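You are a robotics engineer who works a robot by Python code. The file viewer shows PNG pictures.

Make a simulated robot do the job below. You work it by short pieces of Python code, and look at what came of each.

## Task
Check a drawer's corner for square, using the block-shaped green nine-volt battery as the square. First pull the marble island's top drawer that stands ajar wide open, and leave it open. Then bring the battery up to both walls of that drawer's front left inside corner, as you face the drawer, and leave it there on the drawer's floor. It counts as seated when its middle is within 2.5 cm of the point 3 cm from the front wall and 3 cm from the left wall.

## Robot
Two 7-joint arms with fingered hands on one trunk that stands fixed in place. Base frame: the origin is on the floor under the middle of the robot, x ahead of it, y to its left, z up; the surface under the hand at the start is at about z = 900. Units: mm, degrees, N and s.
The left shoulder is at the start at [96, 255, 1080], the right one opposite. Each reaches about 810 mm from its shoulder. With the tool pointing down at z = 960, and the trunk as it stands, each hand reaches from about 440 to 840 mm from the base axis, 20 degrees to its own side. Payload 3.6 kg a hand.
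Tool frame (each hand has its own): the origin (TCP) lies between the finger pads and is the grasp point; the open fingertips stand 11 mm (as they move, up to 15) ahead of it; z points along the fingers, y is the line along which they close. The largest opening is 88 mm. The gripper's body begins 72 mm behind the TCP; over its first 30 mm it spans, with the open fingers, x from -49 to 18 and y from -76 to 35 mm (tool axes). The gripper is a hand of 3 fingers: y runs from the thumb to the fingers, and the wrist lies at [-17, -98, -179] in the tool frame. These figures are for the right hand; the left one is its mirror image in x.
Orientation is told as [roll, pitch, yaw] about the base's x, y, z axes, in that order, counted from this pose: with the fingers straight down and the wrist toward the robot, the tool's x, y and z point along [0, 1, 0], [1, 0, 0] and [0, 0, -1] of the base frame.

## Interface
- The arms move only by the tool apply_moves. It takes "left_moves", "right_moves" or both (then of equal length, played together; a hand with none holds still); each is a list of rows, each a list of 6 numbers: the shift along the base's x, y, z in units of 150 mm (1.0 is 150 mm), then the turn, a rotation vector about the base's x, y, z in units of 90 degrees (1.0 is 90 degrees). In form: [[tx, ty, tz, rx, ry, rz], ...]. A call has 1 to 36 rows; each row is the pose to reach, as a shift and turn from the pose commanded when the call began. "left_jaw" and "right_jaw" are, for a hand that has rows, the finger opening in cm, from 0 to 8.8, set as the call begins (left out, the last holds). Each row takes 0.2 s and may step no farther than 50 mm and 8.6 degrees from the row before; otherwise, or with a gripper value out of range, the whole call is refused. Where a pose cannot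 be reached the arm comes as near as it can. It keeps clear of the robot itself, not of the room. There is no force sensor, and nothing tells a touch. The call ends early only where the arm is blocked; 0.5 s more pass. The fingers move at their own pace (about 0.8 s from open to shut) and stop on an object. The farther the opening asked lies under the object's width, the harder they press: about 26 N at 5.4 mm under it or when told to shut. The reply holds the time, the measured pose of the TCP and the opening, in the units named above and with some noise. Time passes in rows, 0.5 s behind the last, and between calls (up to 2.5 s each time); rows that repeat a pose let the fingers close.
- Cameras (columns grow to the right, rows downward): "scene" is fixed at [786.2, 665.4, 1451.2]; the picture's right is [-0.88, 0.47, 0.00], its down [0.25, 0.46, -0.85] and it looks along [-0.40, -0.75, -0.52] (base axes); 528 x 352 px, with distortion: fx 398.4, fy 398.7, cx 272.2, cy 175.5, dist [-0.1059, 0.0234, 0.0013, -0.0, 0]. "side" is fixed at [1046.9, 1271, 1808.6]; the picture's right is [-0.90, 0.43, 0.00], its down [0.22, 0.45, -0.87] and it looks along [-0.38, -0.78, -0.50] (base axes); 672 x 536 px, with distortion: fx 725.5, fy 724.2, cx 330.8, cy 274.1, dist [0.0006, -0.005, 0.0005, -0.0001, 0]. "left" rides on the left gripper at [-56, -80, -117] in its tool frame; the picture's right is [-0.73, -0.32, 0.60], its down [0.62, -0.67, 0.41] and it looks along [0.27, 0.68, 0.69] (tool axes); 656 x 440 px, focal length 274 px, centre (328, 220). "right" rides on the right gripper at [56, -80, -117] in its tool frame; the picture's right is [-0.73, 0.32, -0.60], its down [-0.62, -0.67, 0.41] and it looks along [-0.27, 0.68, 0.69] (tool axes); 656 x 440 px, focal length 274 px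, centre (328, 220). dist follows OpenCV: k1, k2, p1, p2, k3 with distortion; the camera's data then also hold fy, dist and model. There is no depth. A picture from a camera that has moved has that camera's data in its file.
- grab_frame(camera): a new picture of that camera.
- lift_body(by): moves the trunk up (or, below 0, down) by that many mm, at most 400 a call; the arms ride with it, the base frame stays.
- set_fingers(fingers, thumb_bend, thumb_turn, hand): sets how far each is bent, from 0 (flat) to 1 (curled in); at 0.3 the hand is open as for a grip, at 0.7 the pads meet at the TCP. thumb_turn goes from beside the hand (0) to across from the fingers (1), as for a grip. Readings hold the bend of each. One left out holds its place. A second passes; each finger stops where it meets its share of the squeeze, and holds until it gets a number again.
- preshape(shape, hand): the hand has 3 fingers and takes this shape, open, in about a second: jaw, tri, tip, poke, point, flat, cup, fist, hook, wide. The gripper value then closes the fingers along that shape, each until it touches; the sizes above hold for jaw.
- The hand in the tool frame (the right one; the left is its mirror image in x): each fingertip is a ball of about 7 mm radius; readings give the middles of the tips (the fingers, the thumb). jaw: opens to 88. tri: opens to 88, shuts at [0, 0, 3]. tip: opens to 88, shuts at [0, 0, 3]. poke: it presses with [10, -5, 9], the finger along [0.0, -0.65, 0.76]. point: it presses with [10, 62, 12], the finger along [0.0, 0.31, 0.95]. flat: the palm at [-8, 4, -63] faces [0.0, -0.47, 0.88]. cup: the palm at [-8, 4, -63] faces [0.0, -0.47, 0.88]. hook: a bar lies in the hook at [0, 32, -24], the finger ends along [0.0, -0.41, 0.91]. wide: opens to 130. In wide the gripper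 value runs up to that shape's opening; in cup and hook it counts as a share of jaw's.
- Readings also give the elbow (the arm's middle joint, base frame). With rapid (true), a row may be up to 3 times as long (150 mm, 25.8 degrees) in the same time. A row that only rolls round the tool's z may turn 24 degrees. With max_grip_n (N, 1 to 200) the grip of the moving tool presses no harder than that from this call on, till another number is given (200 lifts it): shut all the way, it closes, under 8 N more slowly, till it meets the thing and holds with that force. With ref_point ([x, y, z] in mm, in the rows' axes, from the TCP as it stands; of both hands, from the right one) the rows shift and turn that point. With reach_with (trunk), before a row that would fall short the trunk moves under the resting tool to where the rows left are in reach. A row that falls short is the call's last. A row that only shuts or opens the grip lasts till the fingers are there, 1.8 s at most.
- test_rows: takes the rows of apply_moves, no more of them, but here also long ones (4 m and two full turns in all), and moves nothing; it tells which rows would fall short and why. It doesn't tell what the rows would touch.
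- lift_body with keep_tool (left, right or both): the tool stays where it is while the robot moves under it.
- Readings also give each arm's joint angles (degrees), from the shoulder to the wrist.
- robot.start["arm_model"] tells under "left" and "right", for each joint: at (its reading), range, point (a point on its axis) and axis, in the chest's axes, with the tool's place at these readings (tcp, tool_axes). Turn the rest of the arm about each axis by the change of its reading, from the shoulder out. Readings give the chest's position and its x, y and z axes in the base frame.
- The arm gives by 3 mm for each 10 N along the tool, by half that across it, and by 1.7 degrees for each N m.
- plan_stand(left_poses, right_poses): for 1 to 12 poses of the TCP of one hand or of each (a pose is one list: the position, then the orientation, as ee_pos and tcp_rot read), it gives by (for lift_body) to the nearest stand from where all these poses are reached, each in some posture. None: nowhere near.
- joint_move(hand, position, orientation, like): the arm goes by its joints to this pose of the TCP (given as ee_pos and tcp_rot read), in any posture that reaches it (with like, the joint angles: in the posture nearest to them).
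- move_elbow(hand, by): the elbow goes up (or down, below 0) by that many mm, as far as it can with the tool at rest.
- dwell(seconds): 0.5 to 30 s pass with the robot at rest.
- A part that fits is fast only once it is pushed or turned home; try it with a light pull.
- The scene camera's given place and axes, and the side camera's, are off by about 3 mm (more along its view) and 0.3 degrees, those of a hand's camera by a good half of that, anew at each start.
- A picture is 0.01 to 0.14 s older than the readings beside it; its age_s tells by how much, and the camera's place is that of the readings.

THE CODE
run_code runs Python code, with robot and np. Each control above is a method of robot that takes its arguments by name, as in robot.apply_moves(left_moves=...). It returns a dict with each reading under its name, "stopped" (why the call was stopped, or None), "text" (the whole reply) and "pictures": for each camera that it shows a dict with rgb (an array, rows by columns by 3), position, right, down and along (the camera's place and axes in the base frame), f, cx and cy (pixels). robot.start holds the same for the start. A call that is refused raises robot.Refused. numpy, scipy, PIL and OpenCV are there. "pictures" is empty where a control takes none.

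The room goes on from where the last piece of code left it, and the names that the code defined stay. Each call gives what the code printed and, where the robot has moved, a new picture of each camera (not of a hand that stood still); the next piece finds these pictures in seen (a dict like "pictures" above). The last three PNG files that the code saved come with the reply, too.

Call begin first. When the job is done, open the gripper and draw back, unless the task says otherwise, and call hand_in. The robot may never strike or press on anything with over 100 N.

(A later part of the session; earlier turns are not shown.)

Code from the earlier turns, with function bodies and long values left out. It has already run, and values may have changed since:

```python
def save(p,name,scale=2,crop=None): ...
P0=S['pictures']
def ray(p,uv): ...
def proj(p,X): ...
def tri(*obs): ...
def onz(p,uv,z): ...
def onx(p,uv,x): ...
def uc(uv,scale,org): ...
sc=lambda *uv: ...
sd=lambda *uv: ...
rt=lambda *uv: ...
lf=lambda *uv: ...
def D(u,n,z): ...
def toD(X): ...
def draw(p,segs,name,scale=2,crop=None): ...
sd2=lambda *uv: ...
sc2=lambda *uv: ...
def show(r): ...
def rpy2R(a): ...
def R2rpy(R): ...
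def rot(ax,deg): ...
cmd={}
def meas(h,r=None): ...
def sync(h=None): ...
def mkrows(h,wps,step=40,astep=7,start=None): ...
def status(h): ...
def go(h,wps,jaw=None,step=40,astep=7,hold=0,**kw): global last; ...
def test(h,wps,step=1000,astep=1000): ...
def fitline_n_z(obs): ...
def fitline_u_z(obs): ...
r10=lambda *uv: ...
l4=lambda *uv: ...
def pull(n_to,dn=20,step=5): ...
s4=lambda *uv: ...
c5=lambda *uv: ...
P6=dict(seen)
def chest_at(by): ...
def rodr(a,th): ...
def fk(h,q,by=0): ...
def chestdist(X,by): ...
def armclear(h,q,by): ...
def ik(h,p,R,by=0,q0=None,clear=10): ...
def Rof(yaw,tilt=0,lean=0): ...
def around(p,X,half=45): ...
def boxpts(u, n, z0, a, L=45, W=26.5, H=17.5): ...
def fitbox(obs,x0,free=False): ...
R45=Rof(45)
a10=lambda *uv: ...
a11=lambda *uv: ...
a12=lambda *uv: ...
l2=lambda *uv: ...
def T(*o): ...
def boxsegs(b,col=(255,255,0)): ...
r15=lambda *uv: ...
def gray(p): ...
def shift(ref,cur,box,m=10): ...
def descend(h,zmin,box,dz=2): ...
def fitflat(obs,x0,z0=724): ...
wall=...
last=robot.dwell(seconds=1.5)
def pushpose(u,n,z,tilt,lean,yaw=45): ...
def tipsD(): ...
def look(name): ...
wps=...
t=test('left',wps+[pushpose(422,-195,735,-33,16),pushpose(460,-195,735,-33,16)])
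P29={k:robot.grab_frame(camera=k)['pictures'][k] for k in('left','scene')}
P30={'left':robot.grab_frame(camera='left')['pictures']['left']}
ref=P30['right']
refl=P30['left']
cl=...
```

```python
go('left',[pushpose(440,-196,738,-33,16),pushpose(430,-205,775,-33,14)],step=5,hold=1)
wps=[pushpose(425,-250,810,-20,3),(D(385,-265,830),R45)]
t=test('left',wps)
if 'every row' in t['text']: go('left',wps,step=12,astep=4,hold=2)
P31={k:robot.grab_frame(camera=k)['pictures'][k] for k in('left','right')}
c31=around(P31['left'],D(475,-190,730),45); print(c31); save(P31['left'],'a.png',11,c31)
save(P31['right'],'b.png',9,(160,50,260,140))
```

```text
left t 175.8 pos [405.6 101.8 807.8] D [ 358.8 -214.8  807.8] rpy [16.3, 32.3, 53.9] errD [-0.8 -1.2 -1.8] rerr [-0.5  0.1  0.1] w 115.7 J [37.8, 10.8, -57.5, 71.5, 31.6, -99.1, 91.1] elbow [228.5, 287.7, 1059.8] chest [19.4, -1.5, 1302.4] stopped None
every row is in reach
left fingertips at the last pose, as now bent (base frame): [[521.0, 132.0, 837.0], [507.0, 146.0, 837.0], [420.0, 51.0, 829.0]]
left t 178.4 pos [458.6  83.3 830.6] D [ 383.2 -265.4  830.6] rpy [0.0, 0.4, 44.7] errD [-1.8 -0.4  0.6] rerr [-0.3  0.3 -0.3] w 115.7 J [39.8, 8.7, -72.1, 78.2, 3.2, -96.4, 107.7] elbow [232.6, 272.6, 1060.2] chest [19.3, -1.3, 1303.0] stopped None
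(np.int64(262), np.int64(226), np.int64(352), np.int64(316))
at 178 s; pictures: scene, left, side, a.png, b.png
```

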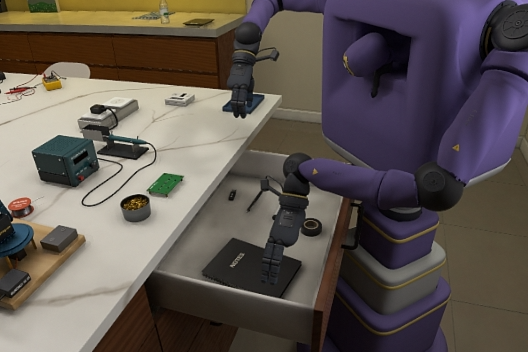

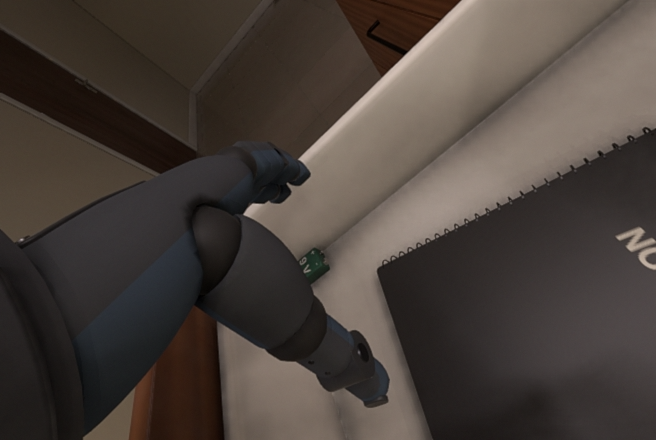

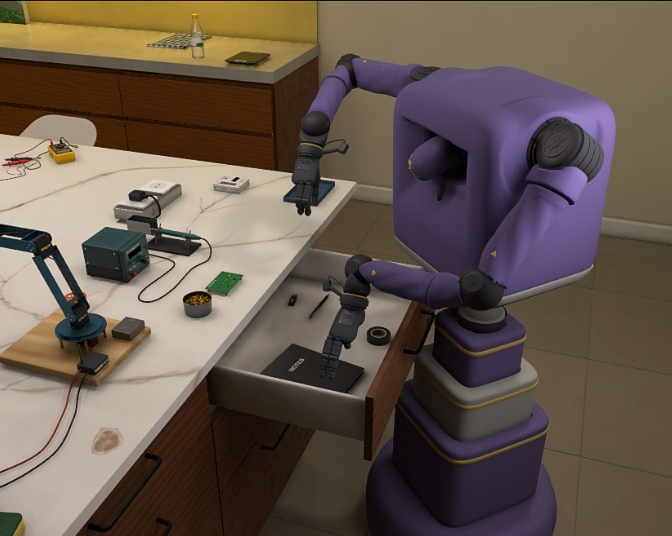

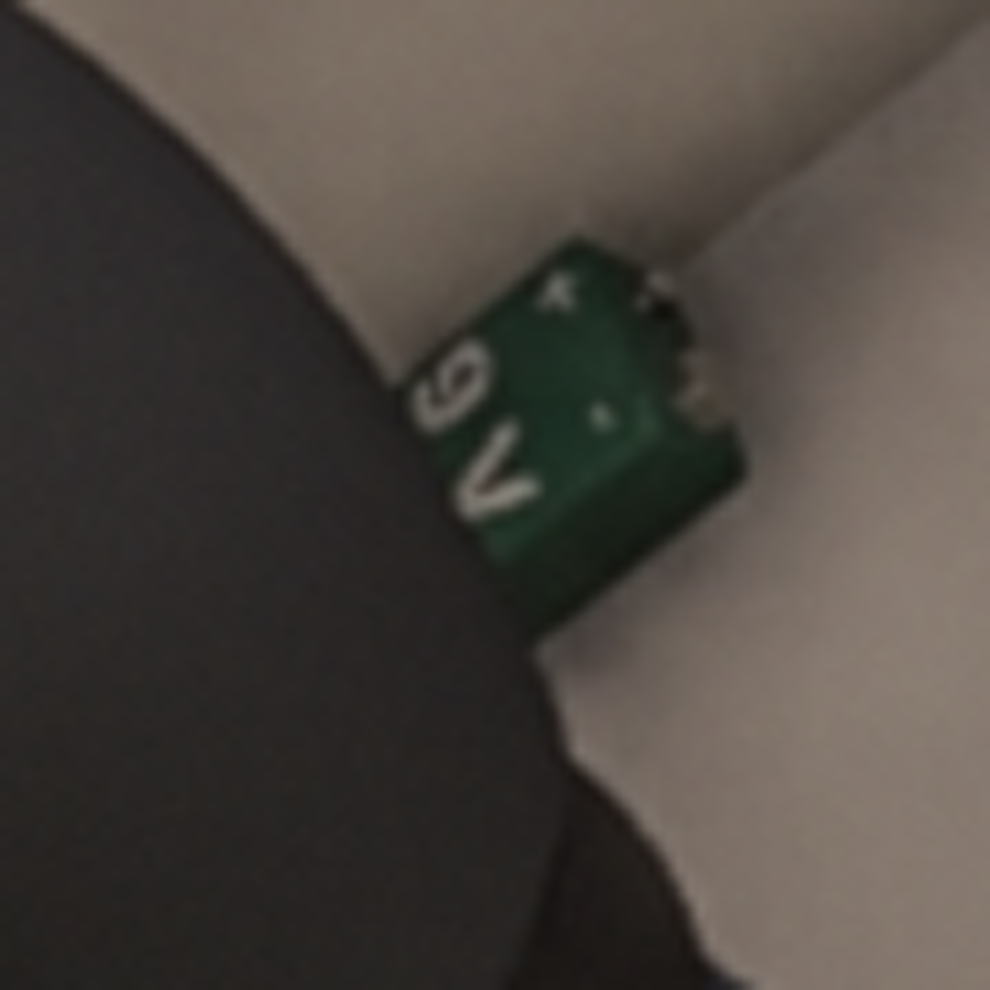

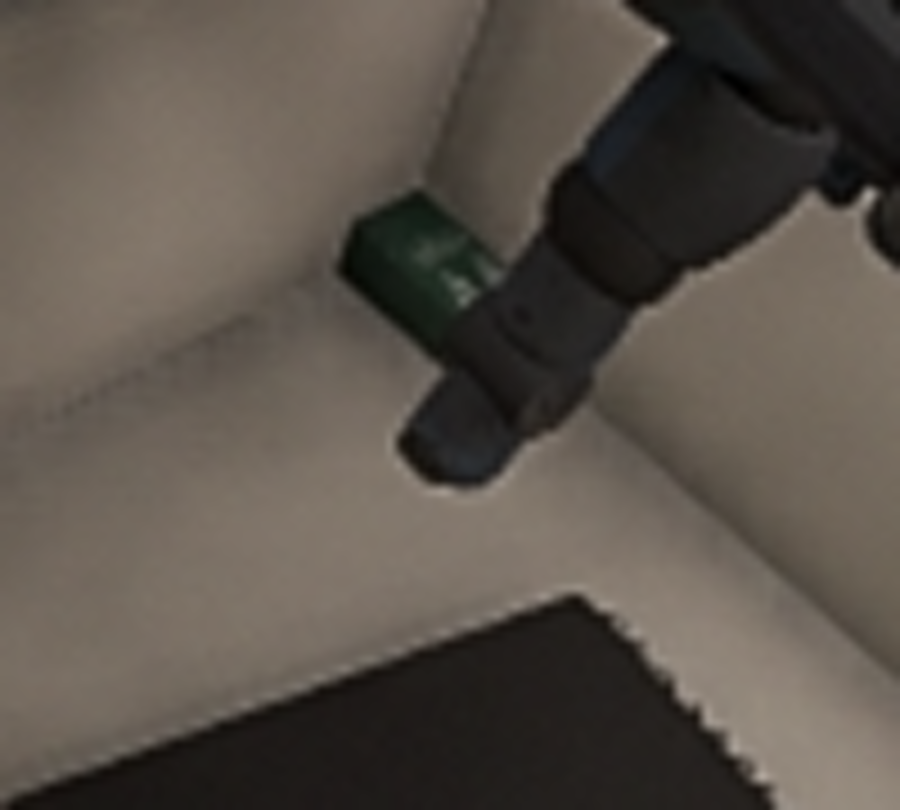

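```python
go('left',[(D(395,-260,900),R45)],step=15,hold=1)
last=robot.preshape(shape='jaw',hand='left')
wps=[(D(440,-225,905),Rof(40,-8))]
t=test('left',wps)
if 'every row' in t['text']: go('left',wps,step=12,astep=4,hold=3,jaw=8.8)
P32={k:robot.grab_frame(camera=k)['pictures'][k] for k in('left','right')}
c32=around(P32['left'],D(475,-190,730),40); print(c32); save(P32['left'],'a.png',12,c32)
draw(P32['left'],[([D(490.2,-260,724),D(490.2,-169.3,724),D(400,-169.3,724)],(0,255,0))]+boxsegs(boxpts(477.5,-191.7,724,0,44.8,25.4,16.5)),'b.png',12,c32)
save(P32['right'],'c.png',9,(160,50,260,140))
```

```text
left t 179.9 pos [462.6  93.  899.6] D [ 392.9 -261.3  899.6] rpy [0.0, 0.5, 44.7] errD [-2.1 -1.3 -0.4] rerr [-0.4  0.4 -0.3] w 115.7 J [43.2, 12.8, -68.7, 91.3, 6.7, -107.0, 104.1] elbow [243.8, 297.0, 1073.5] chest [19.3, -1.1, 1302.8] stopped None
every row is in reach
left fingertips at the last pose, as now bent (base frame): [[514.0, 175.0, 894.0], [501.0, 191.0, 894.0], [430.0, 118.0, 911.0]]
left t 182.7 pos [469.6 152.4 903.5] D [ 439.8 -224.3  903.5] rpy [-0.3, 8.0, 39.9] errD [-0.2  0.7 -1.5] rerr [-0.2 -0.2 -0.1] w 82.0 J [41.9, 23.8, -61.8, 97.7, 16.2, -100.1, 94.9] elbow [233.6, 356.8, 1083.3] chest [19.3, -0.9, 1302.8] stopped None
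(np.int64(340), np.int64(253), np.int64(420), np.int64(333))
at 183 s; pictures: scene, left, side, a.png, b.png, c.png
```

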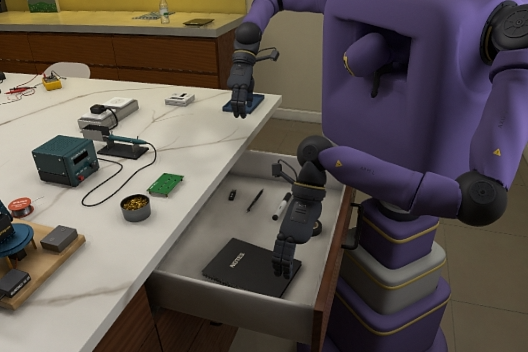

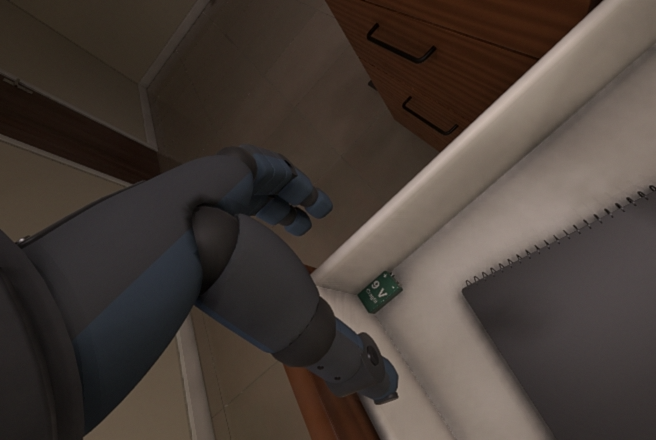

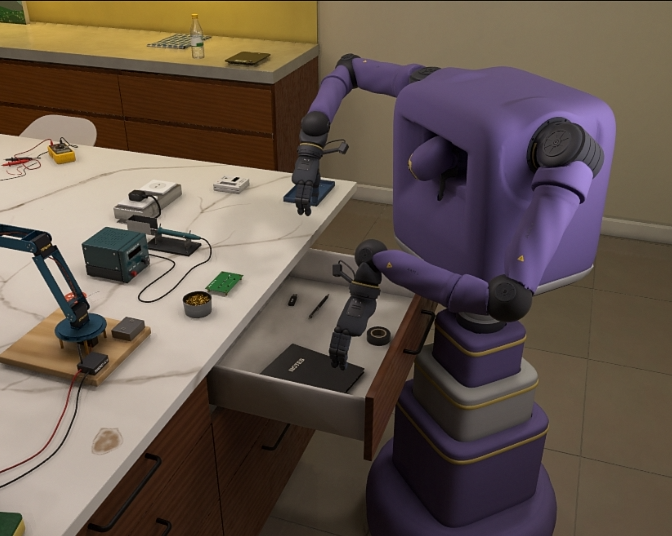

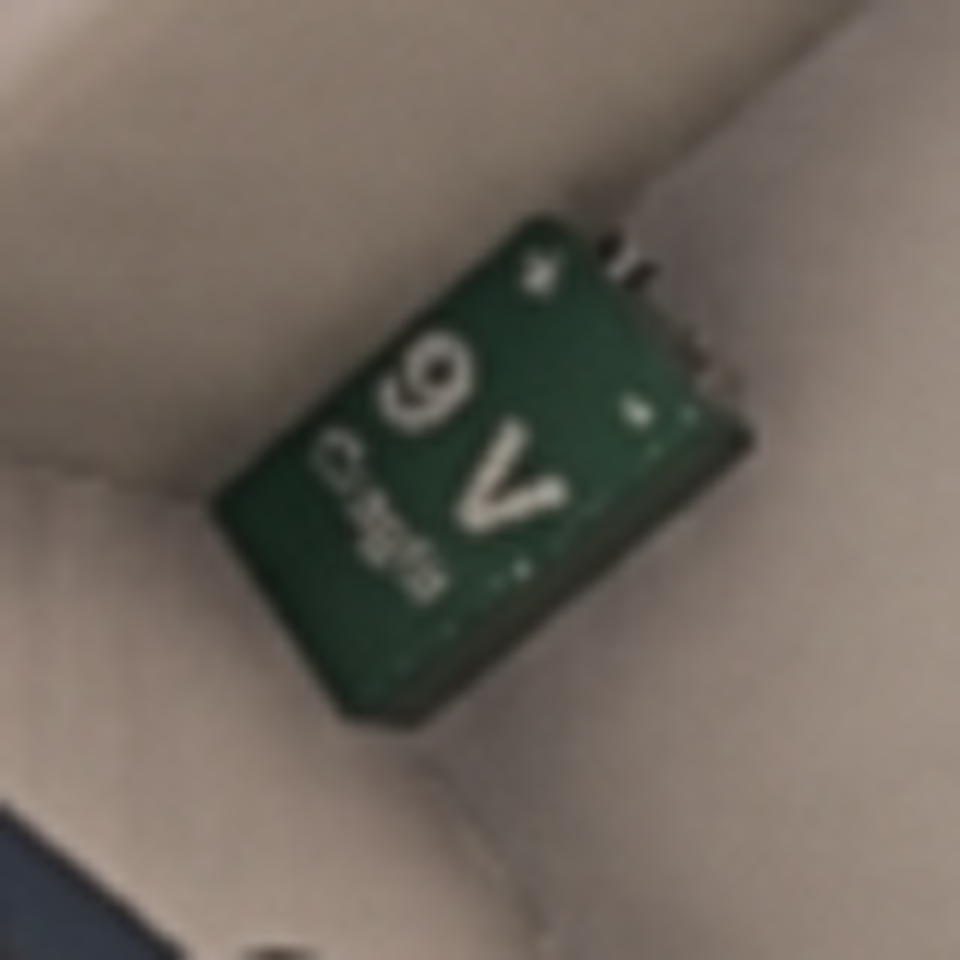

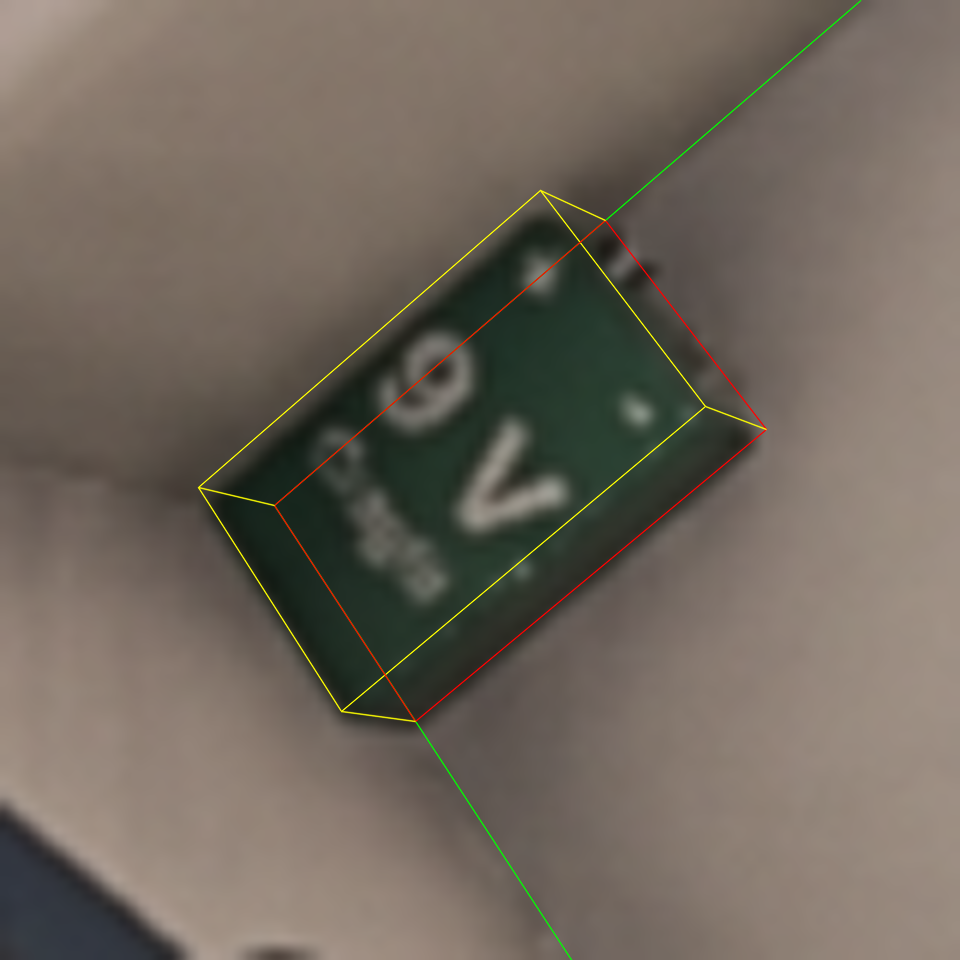

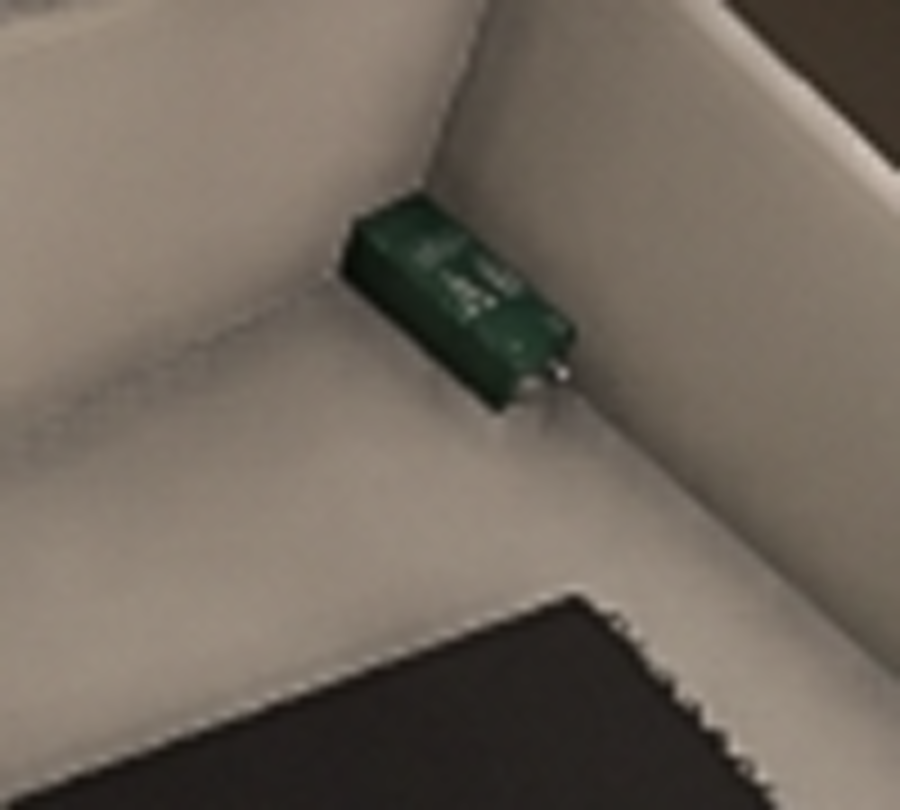

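```python
o32=[(P32['left'],k,uc(uv,12,c32[:2])) for k,uv in dict(A=(205,505),B=(545,205),C=(700,415),D=(345,720),c=(760,440),d=(412,732)).items()]
x,e=fitflat(o32,(477,-191,0))
uw=toD(onz(P32['left'],uc((800,68),12,c32[:2]),724))[0]; nw_=toD(onz(P32['left'],uc((545,940),12,c32[:2]),724))[1]
dl,df=uw-x[0],nw_-x[1]; print('battery',x,e,'walls',uw,nw_,'from left',dl,'from front',df,'off target',np.hypot(dl-30,df-30))
wps=[(D(460,-220,960),Rof(20)),(D(540,-150,1090),Rof(-20))]
t=test('left',wps)
if 'every row' in t['text']: go('left',wps,step=25,astep=5,hold=1,jaw=8.8)
sync('right'); wps=[(D(40,-470,1110),Rof(40))]
t=test('right',wps)
if 'every row' in t['text']: go('right',wps,step=20,hold=2,jaw=8.8)
last=robot.dwell(seconds=2)
PF={k:robot.grab_frame(camera=k)['pictures'][k] for k in('scene','side','right')}
print('drawer front shift px',shift(P6['side'],PF['side'],(355,395,385,460)),'notebook',shift(P6['side'],PF['side'],(255,340,330,385)),'counter',shift(P0['side'],PF['side'],(130,262,240,320)))
save(np.hstack([P0['side']['rgb'][150:480,0:450],PF['side']['rgb'][150:480,0:450]]),'a.png',2)
```

```text
battery [ 476.6 -191.     0.3] 0.38 walls 489.0 -168.1 from left 12.399999999999977 from front 22.900000000000006 off target 18.97814532561074
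every row is in reach
left fingertips at the last pose, as now bent (base frame): [[531.0, 248.0, 1086.0], [538.0, 267.0, 1086.0], [438.0, 293.0, 1089.0]]
left t 188.8 pos [ 488.3  275.9 1088. ] D [ 540.4 -150.2 1088. ] rpy [0.1, 0.4, -19.8] errD [ 0.4 -0.2 -2. ] rerr [0.2 0.3 0.2] w 82.0 J [57.6, 60.7, -53.4, 115.1, 59.8, -69.1, 29.5] elbow [189.3, 515.0, 1218.0] chest [19.6, -0.7, 1302.4] stopped None
every row is in reach
right fingertips at the last pose, as now bent (base frame): [[385.0, -273.0, 1105.0], [398.0, -288.0, 1105.0], [334.0, -329.0, 1106.0]]
right t 190.4 pos [ 363.4 -303.8 1110.5] D [  42.1 -471.8 1110.5] rpy [-0.1, 0.1, 40.0] errD [ 2.1 -1.8  0.5] rerr [-0.1  0.   0. ] w 81.9 J [94.0, 88.3, -94.4, 134.2, 83.2, -51.2, 7.8] elbow [73.6, -567.5, 1301.0] chest [19.6, -0.8, 1302.4] stopped None
drawer front shift px (array([0., 0.]), 1.0) notebook (array([0., 0.]), 1.0) counter (array([0., 0.]), 0.99)
at 193 s; pictures: scene, right, left, side, a.png
```

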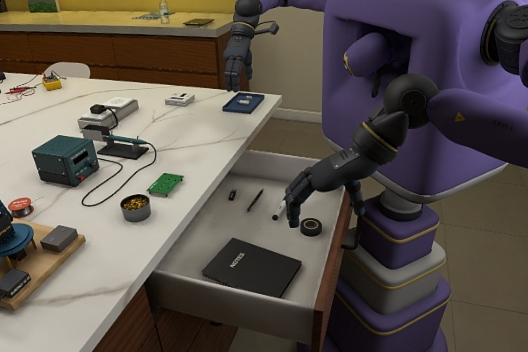

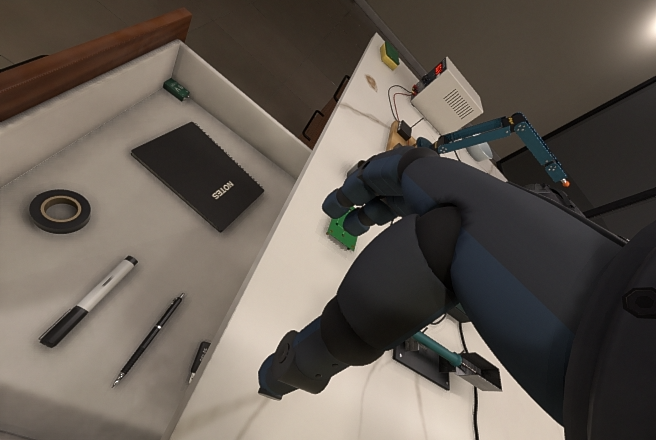

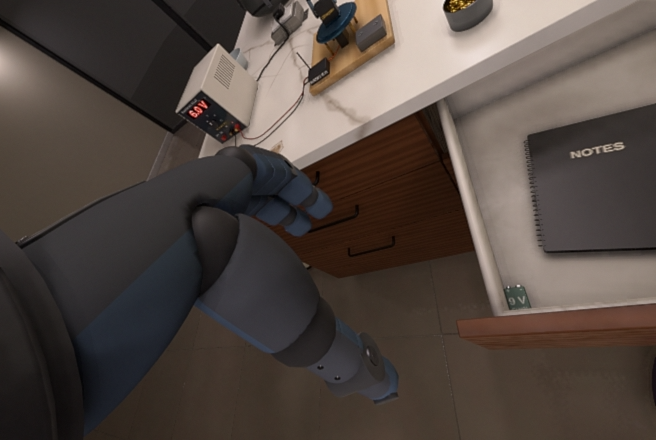

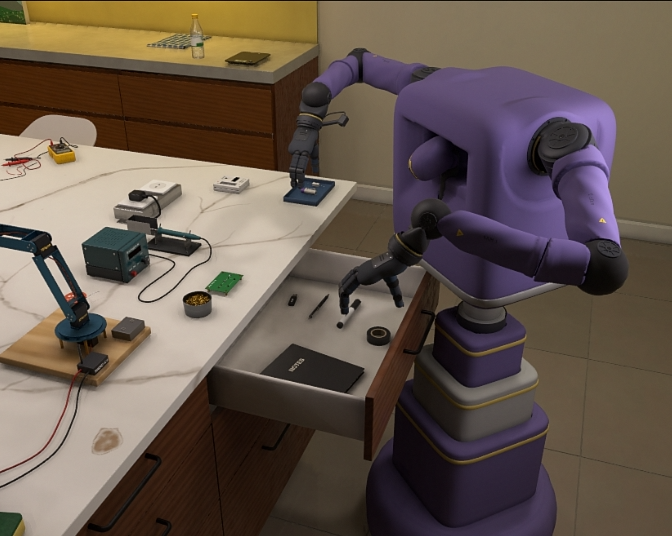

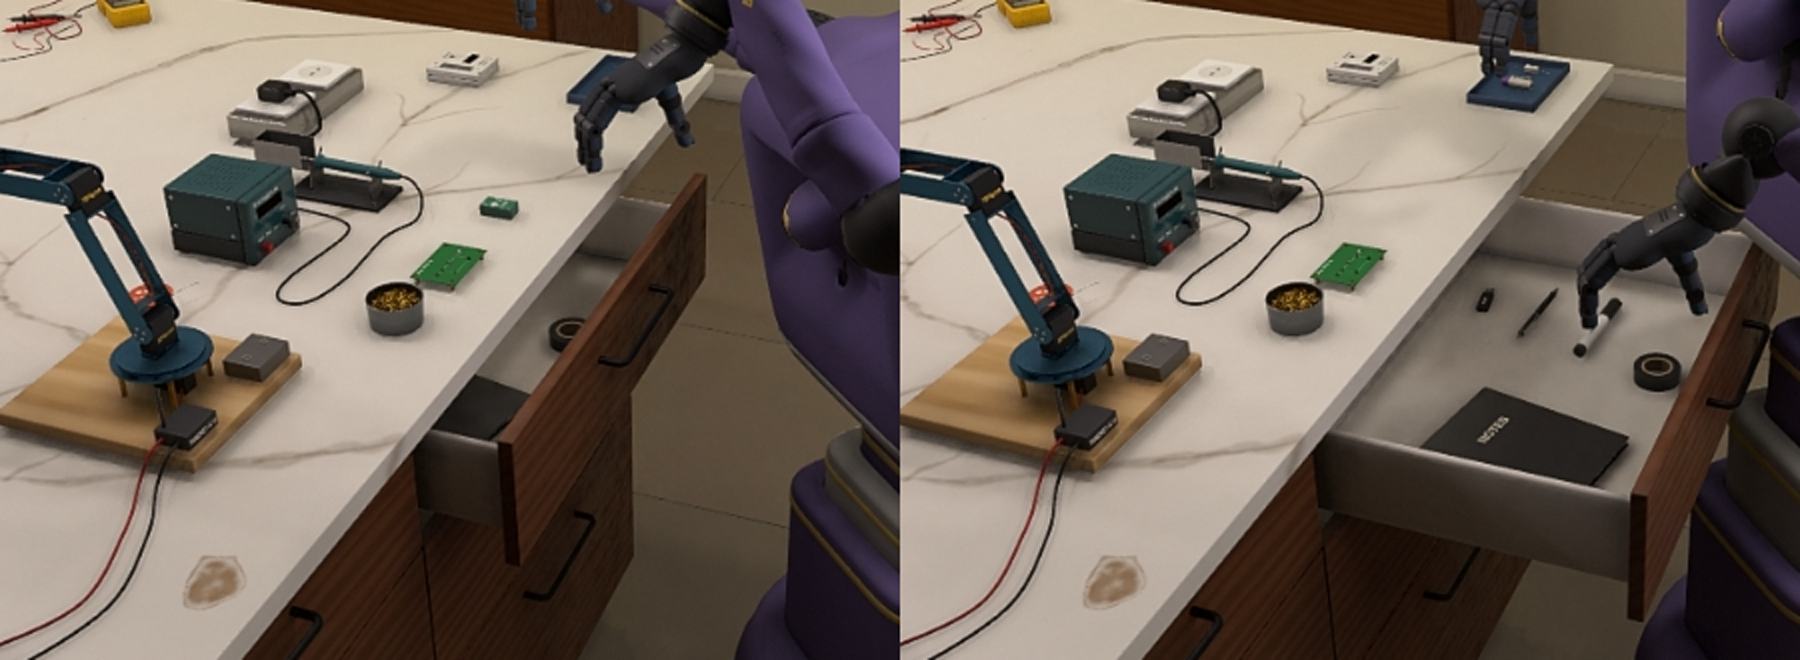

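Request:
hand_in()

```text
Handed in.
```

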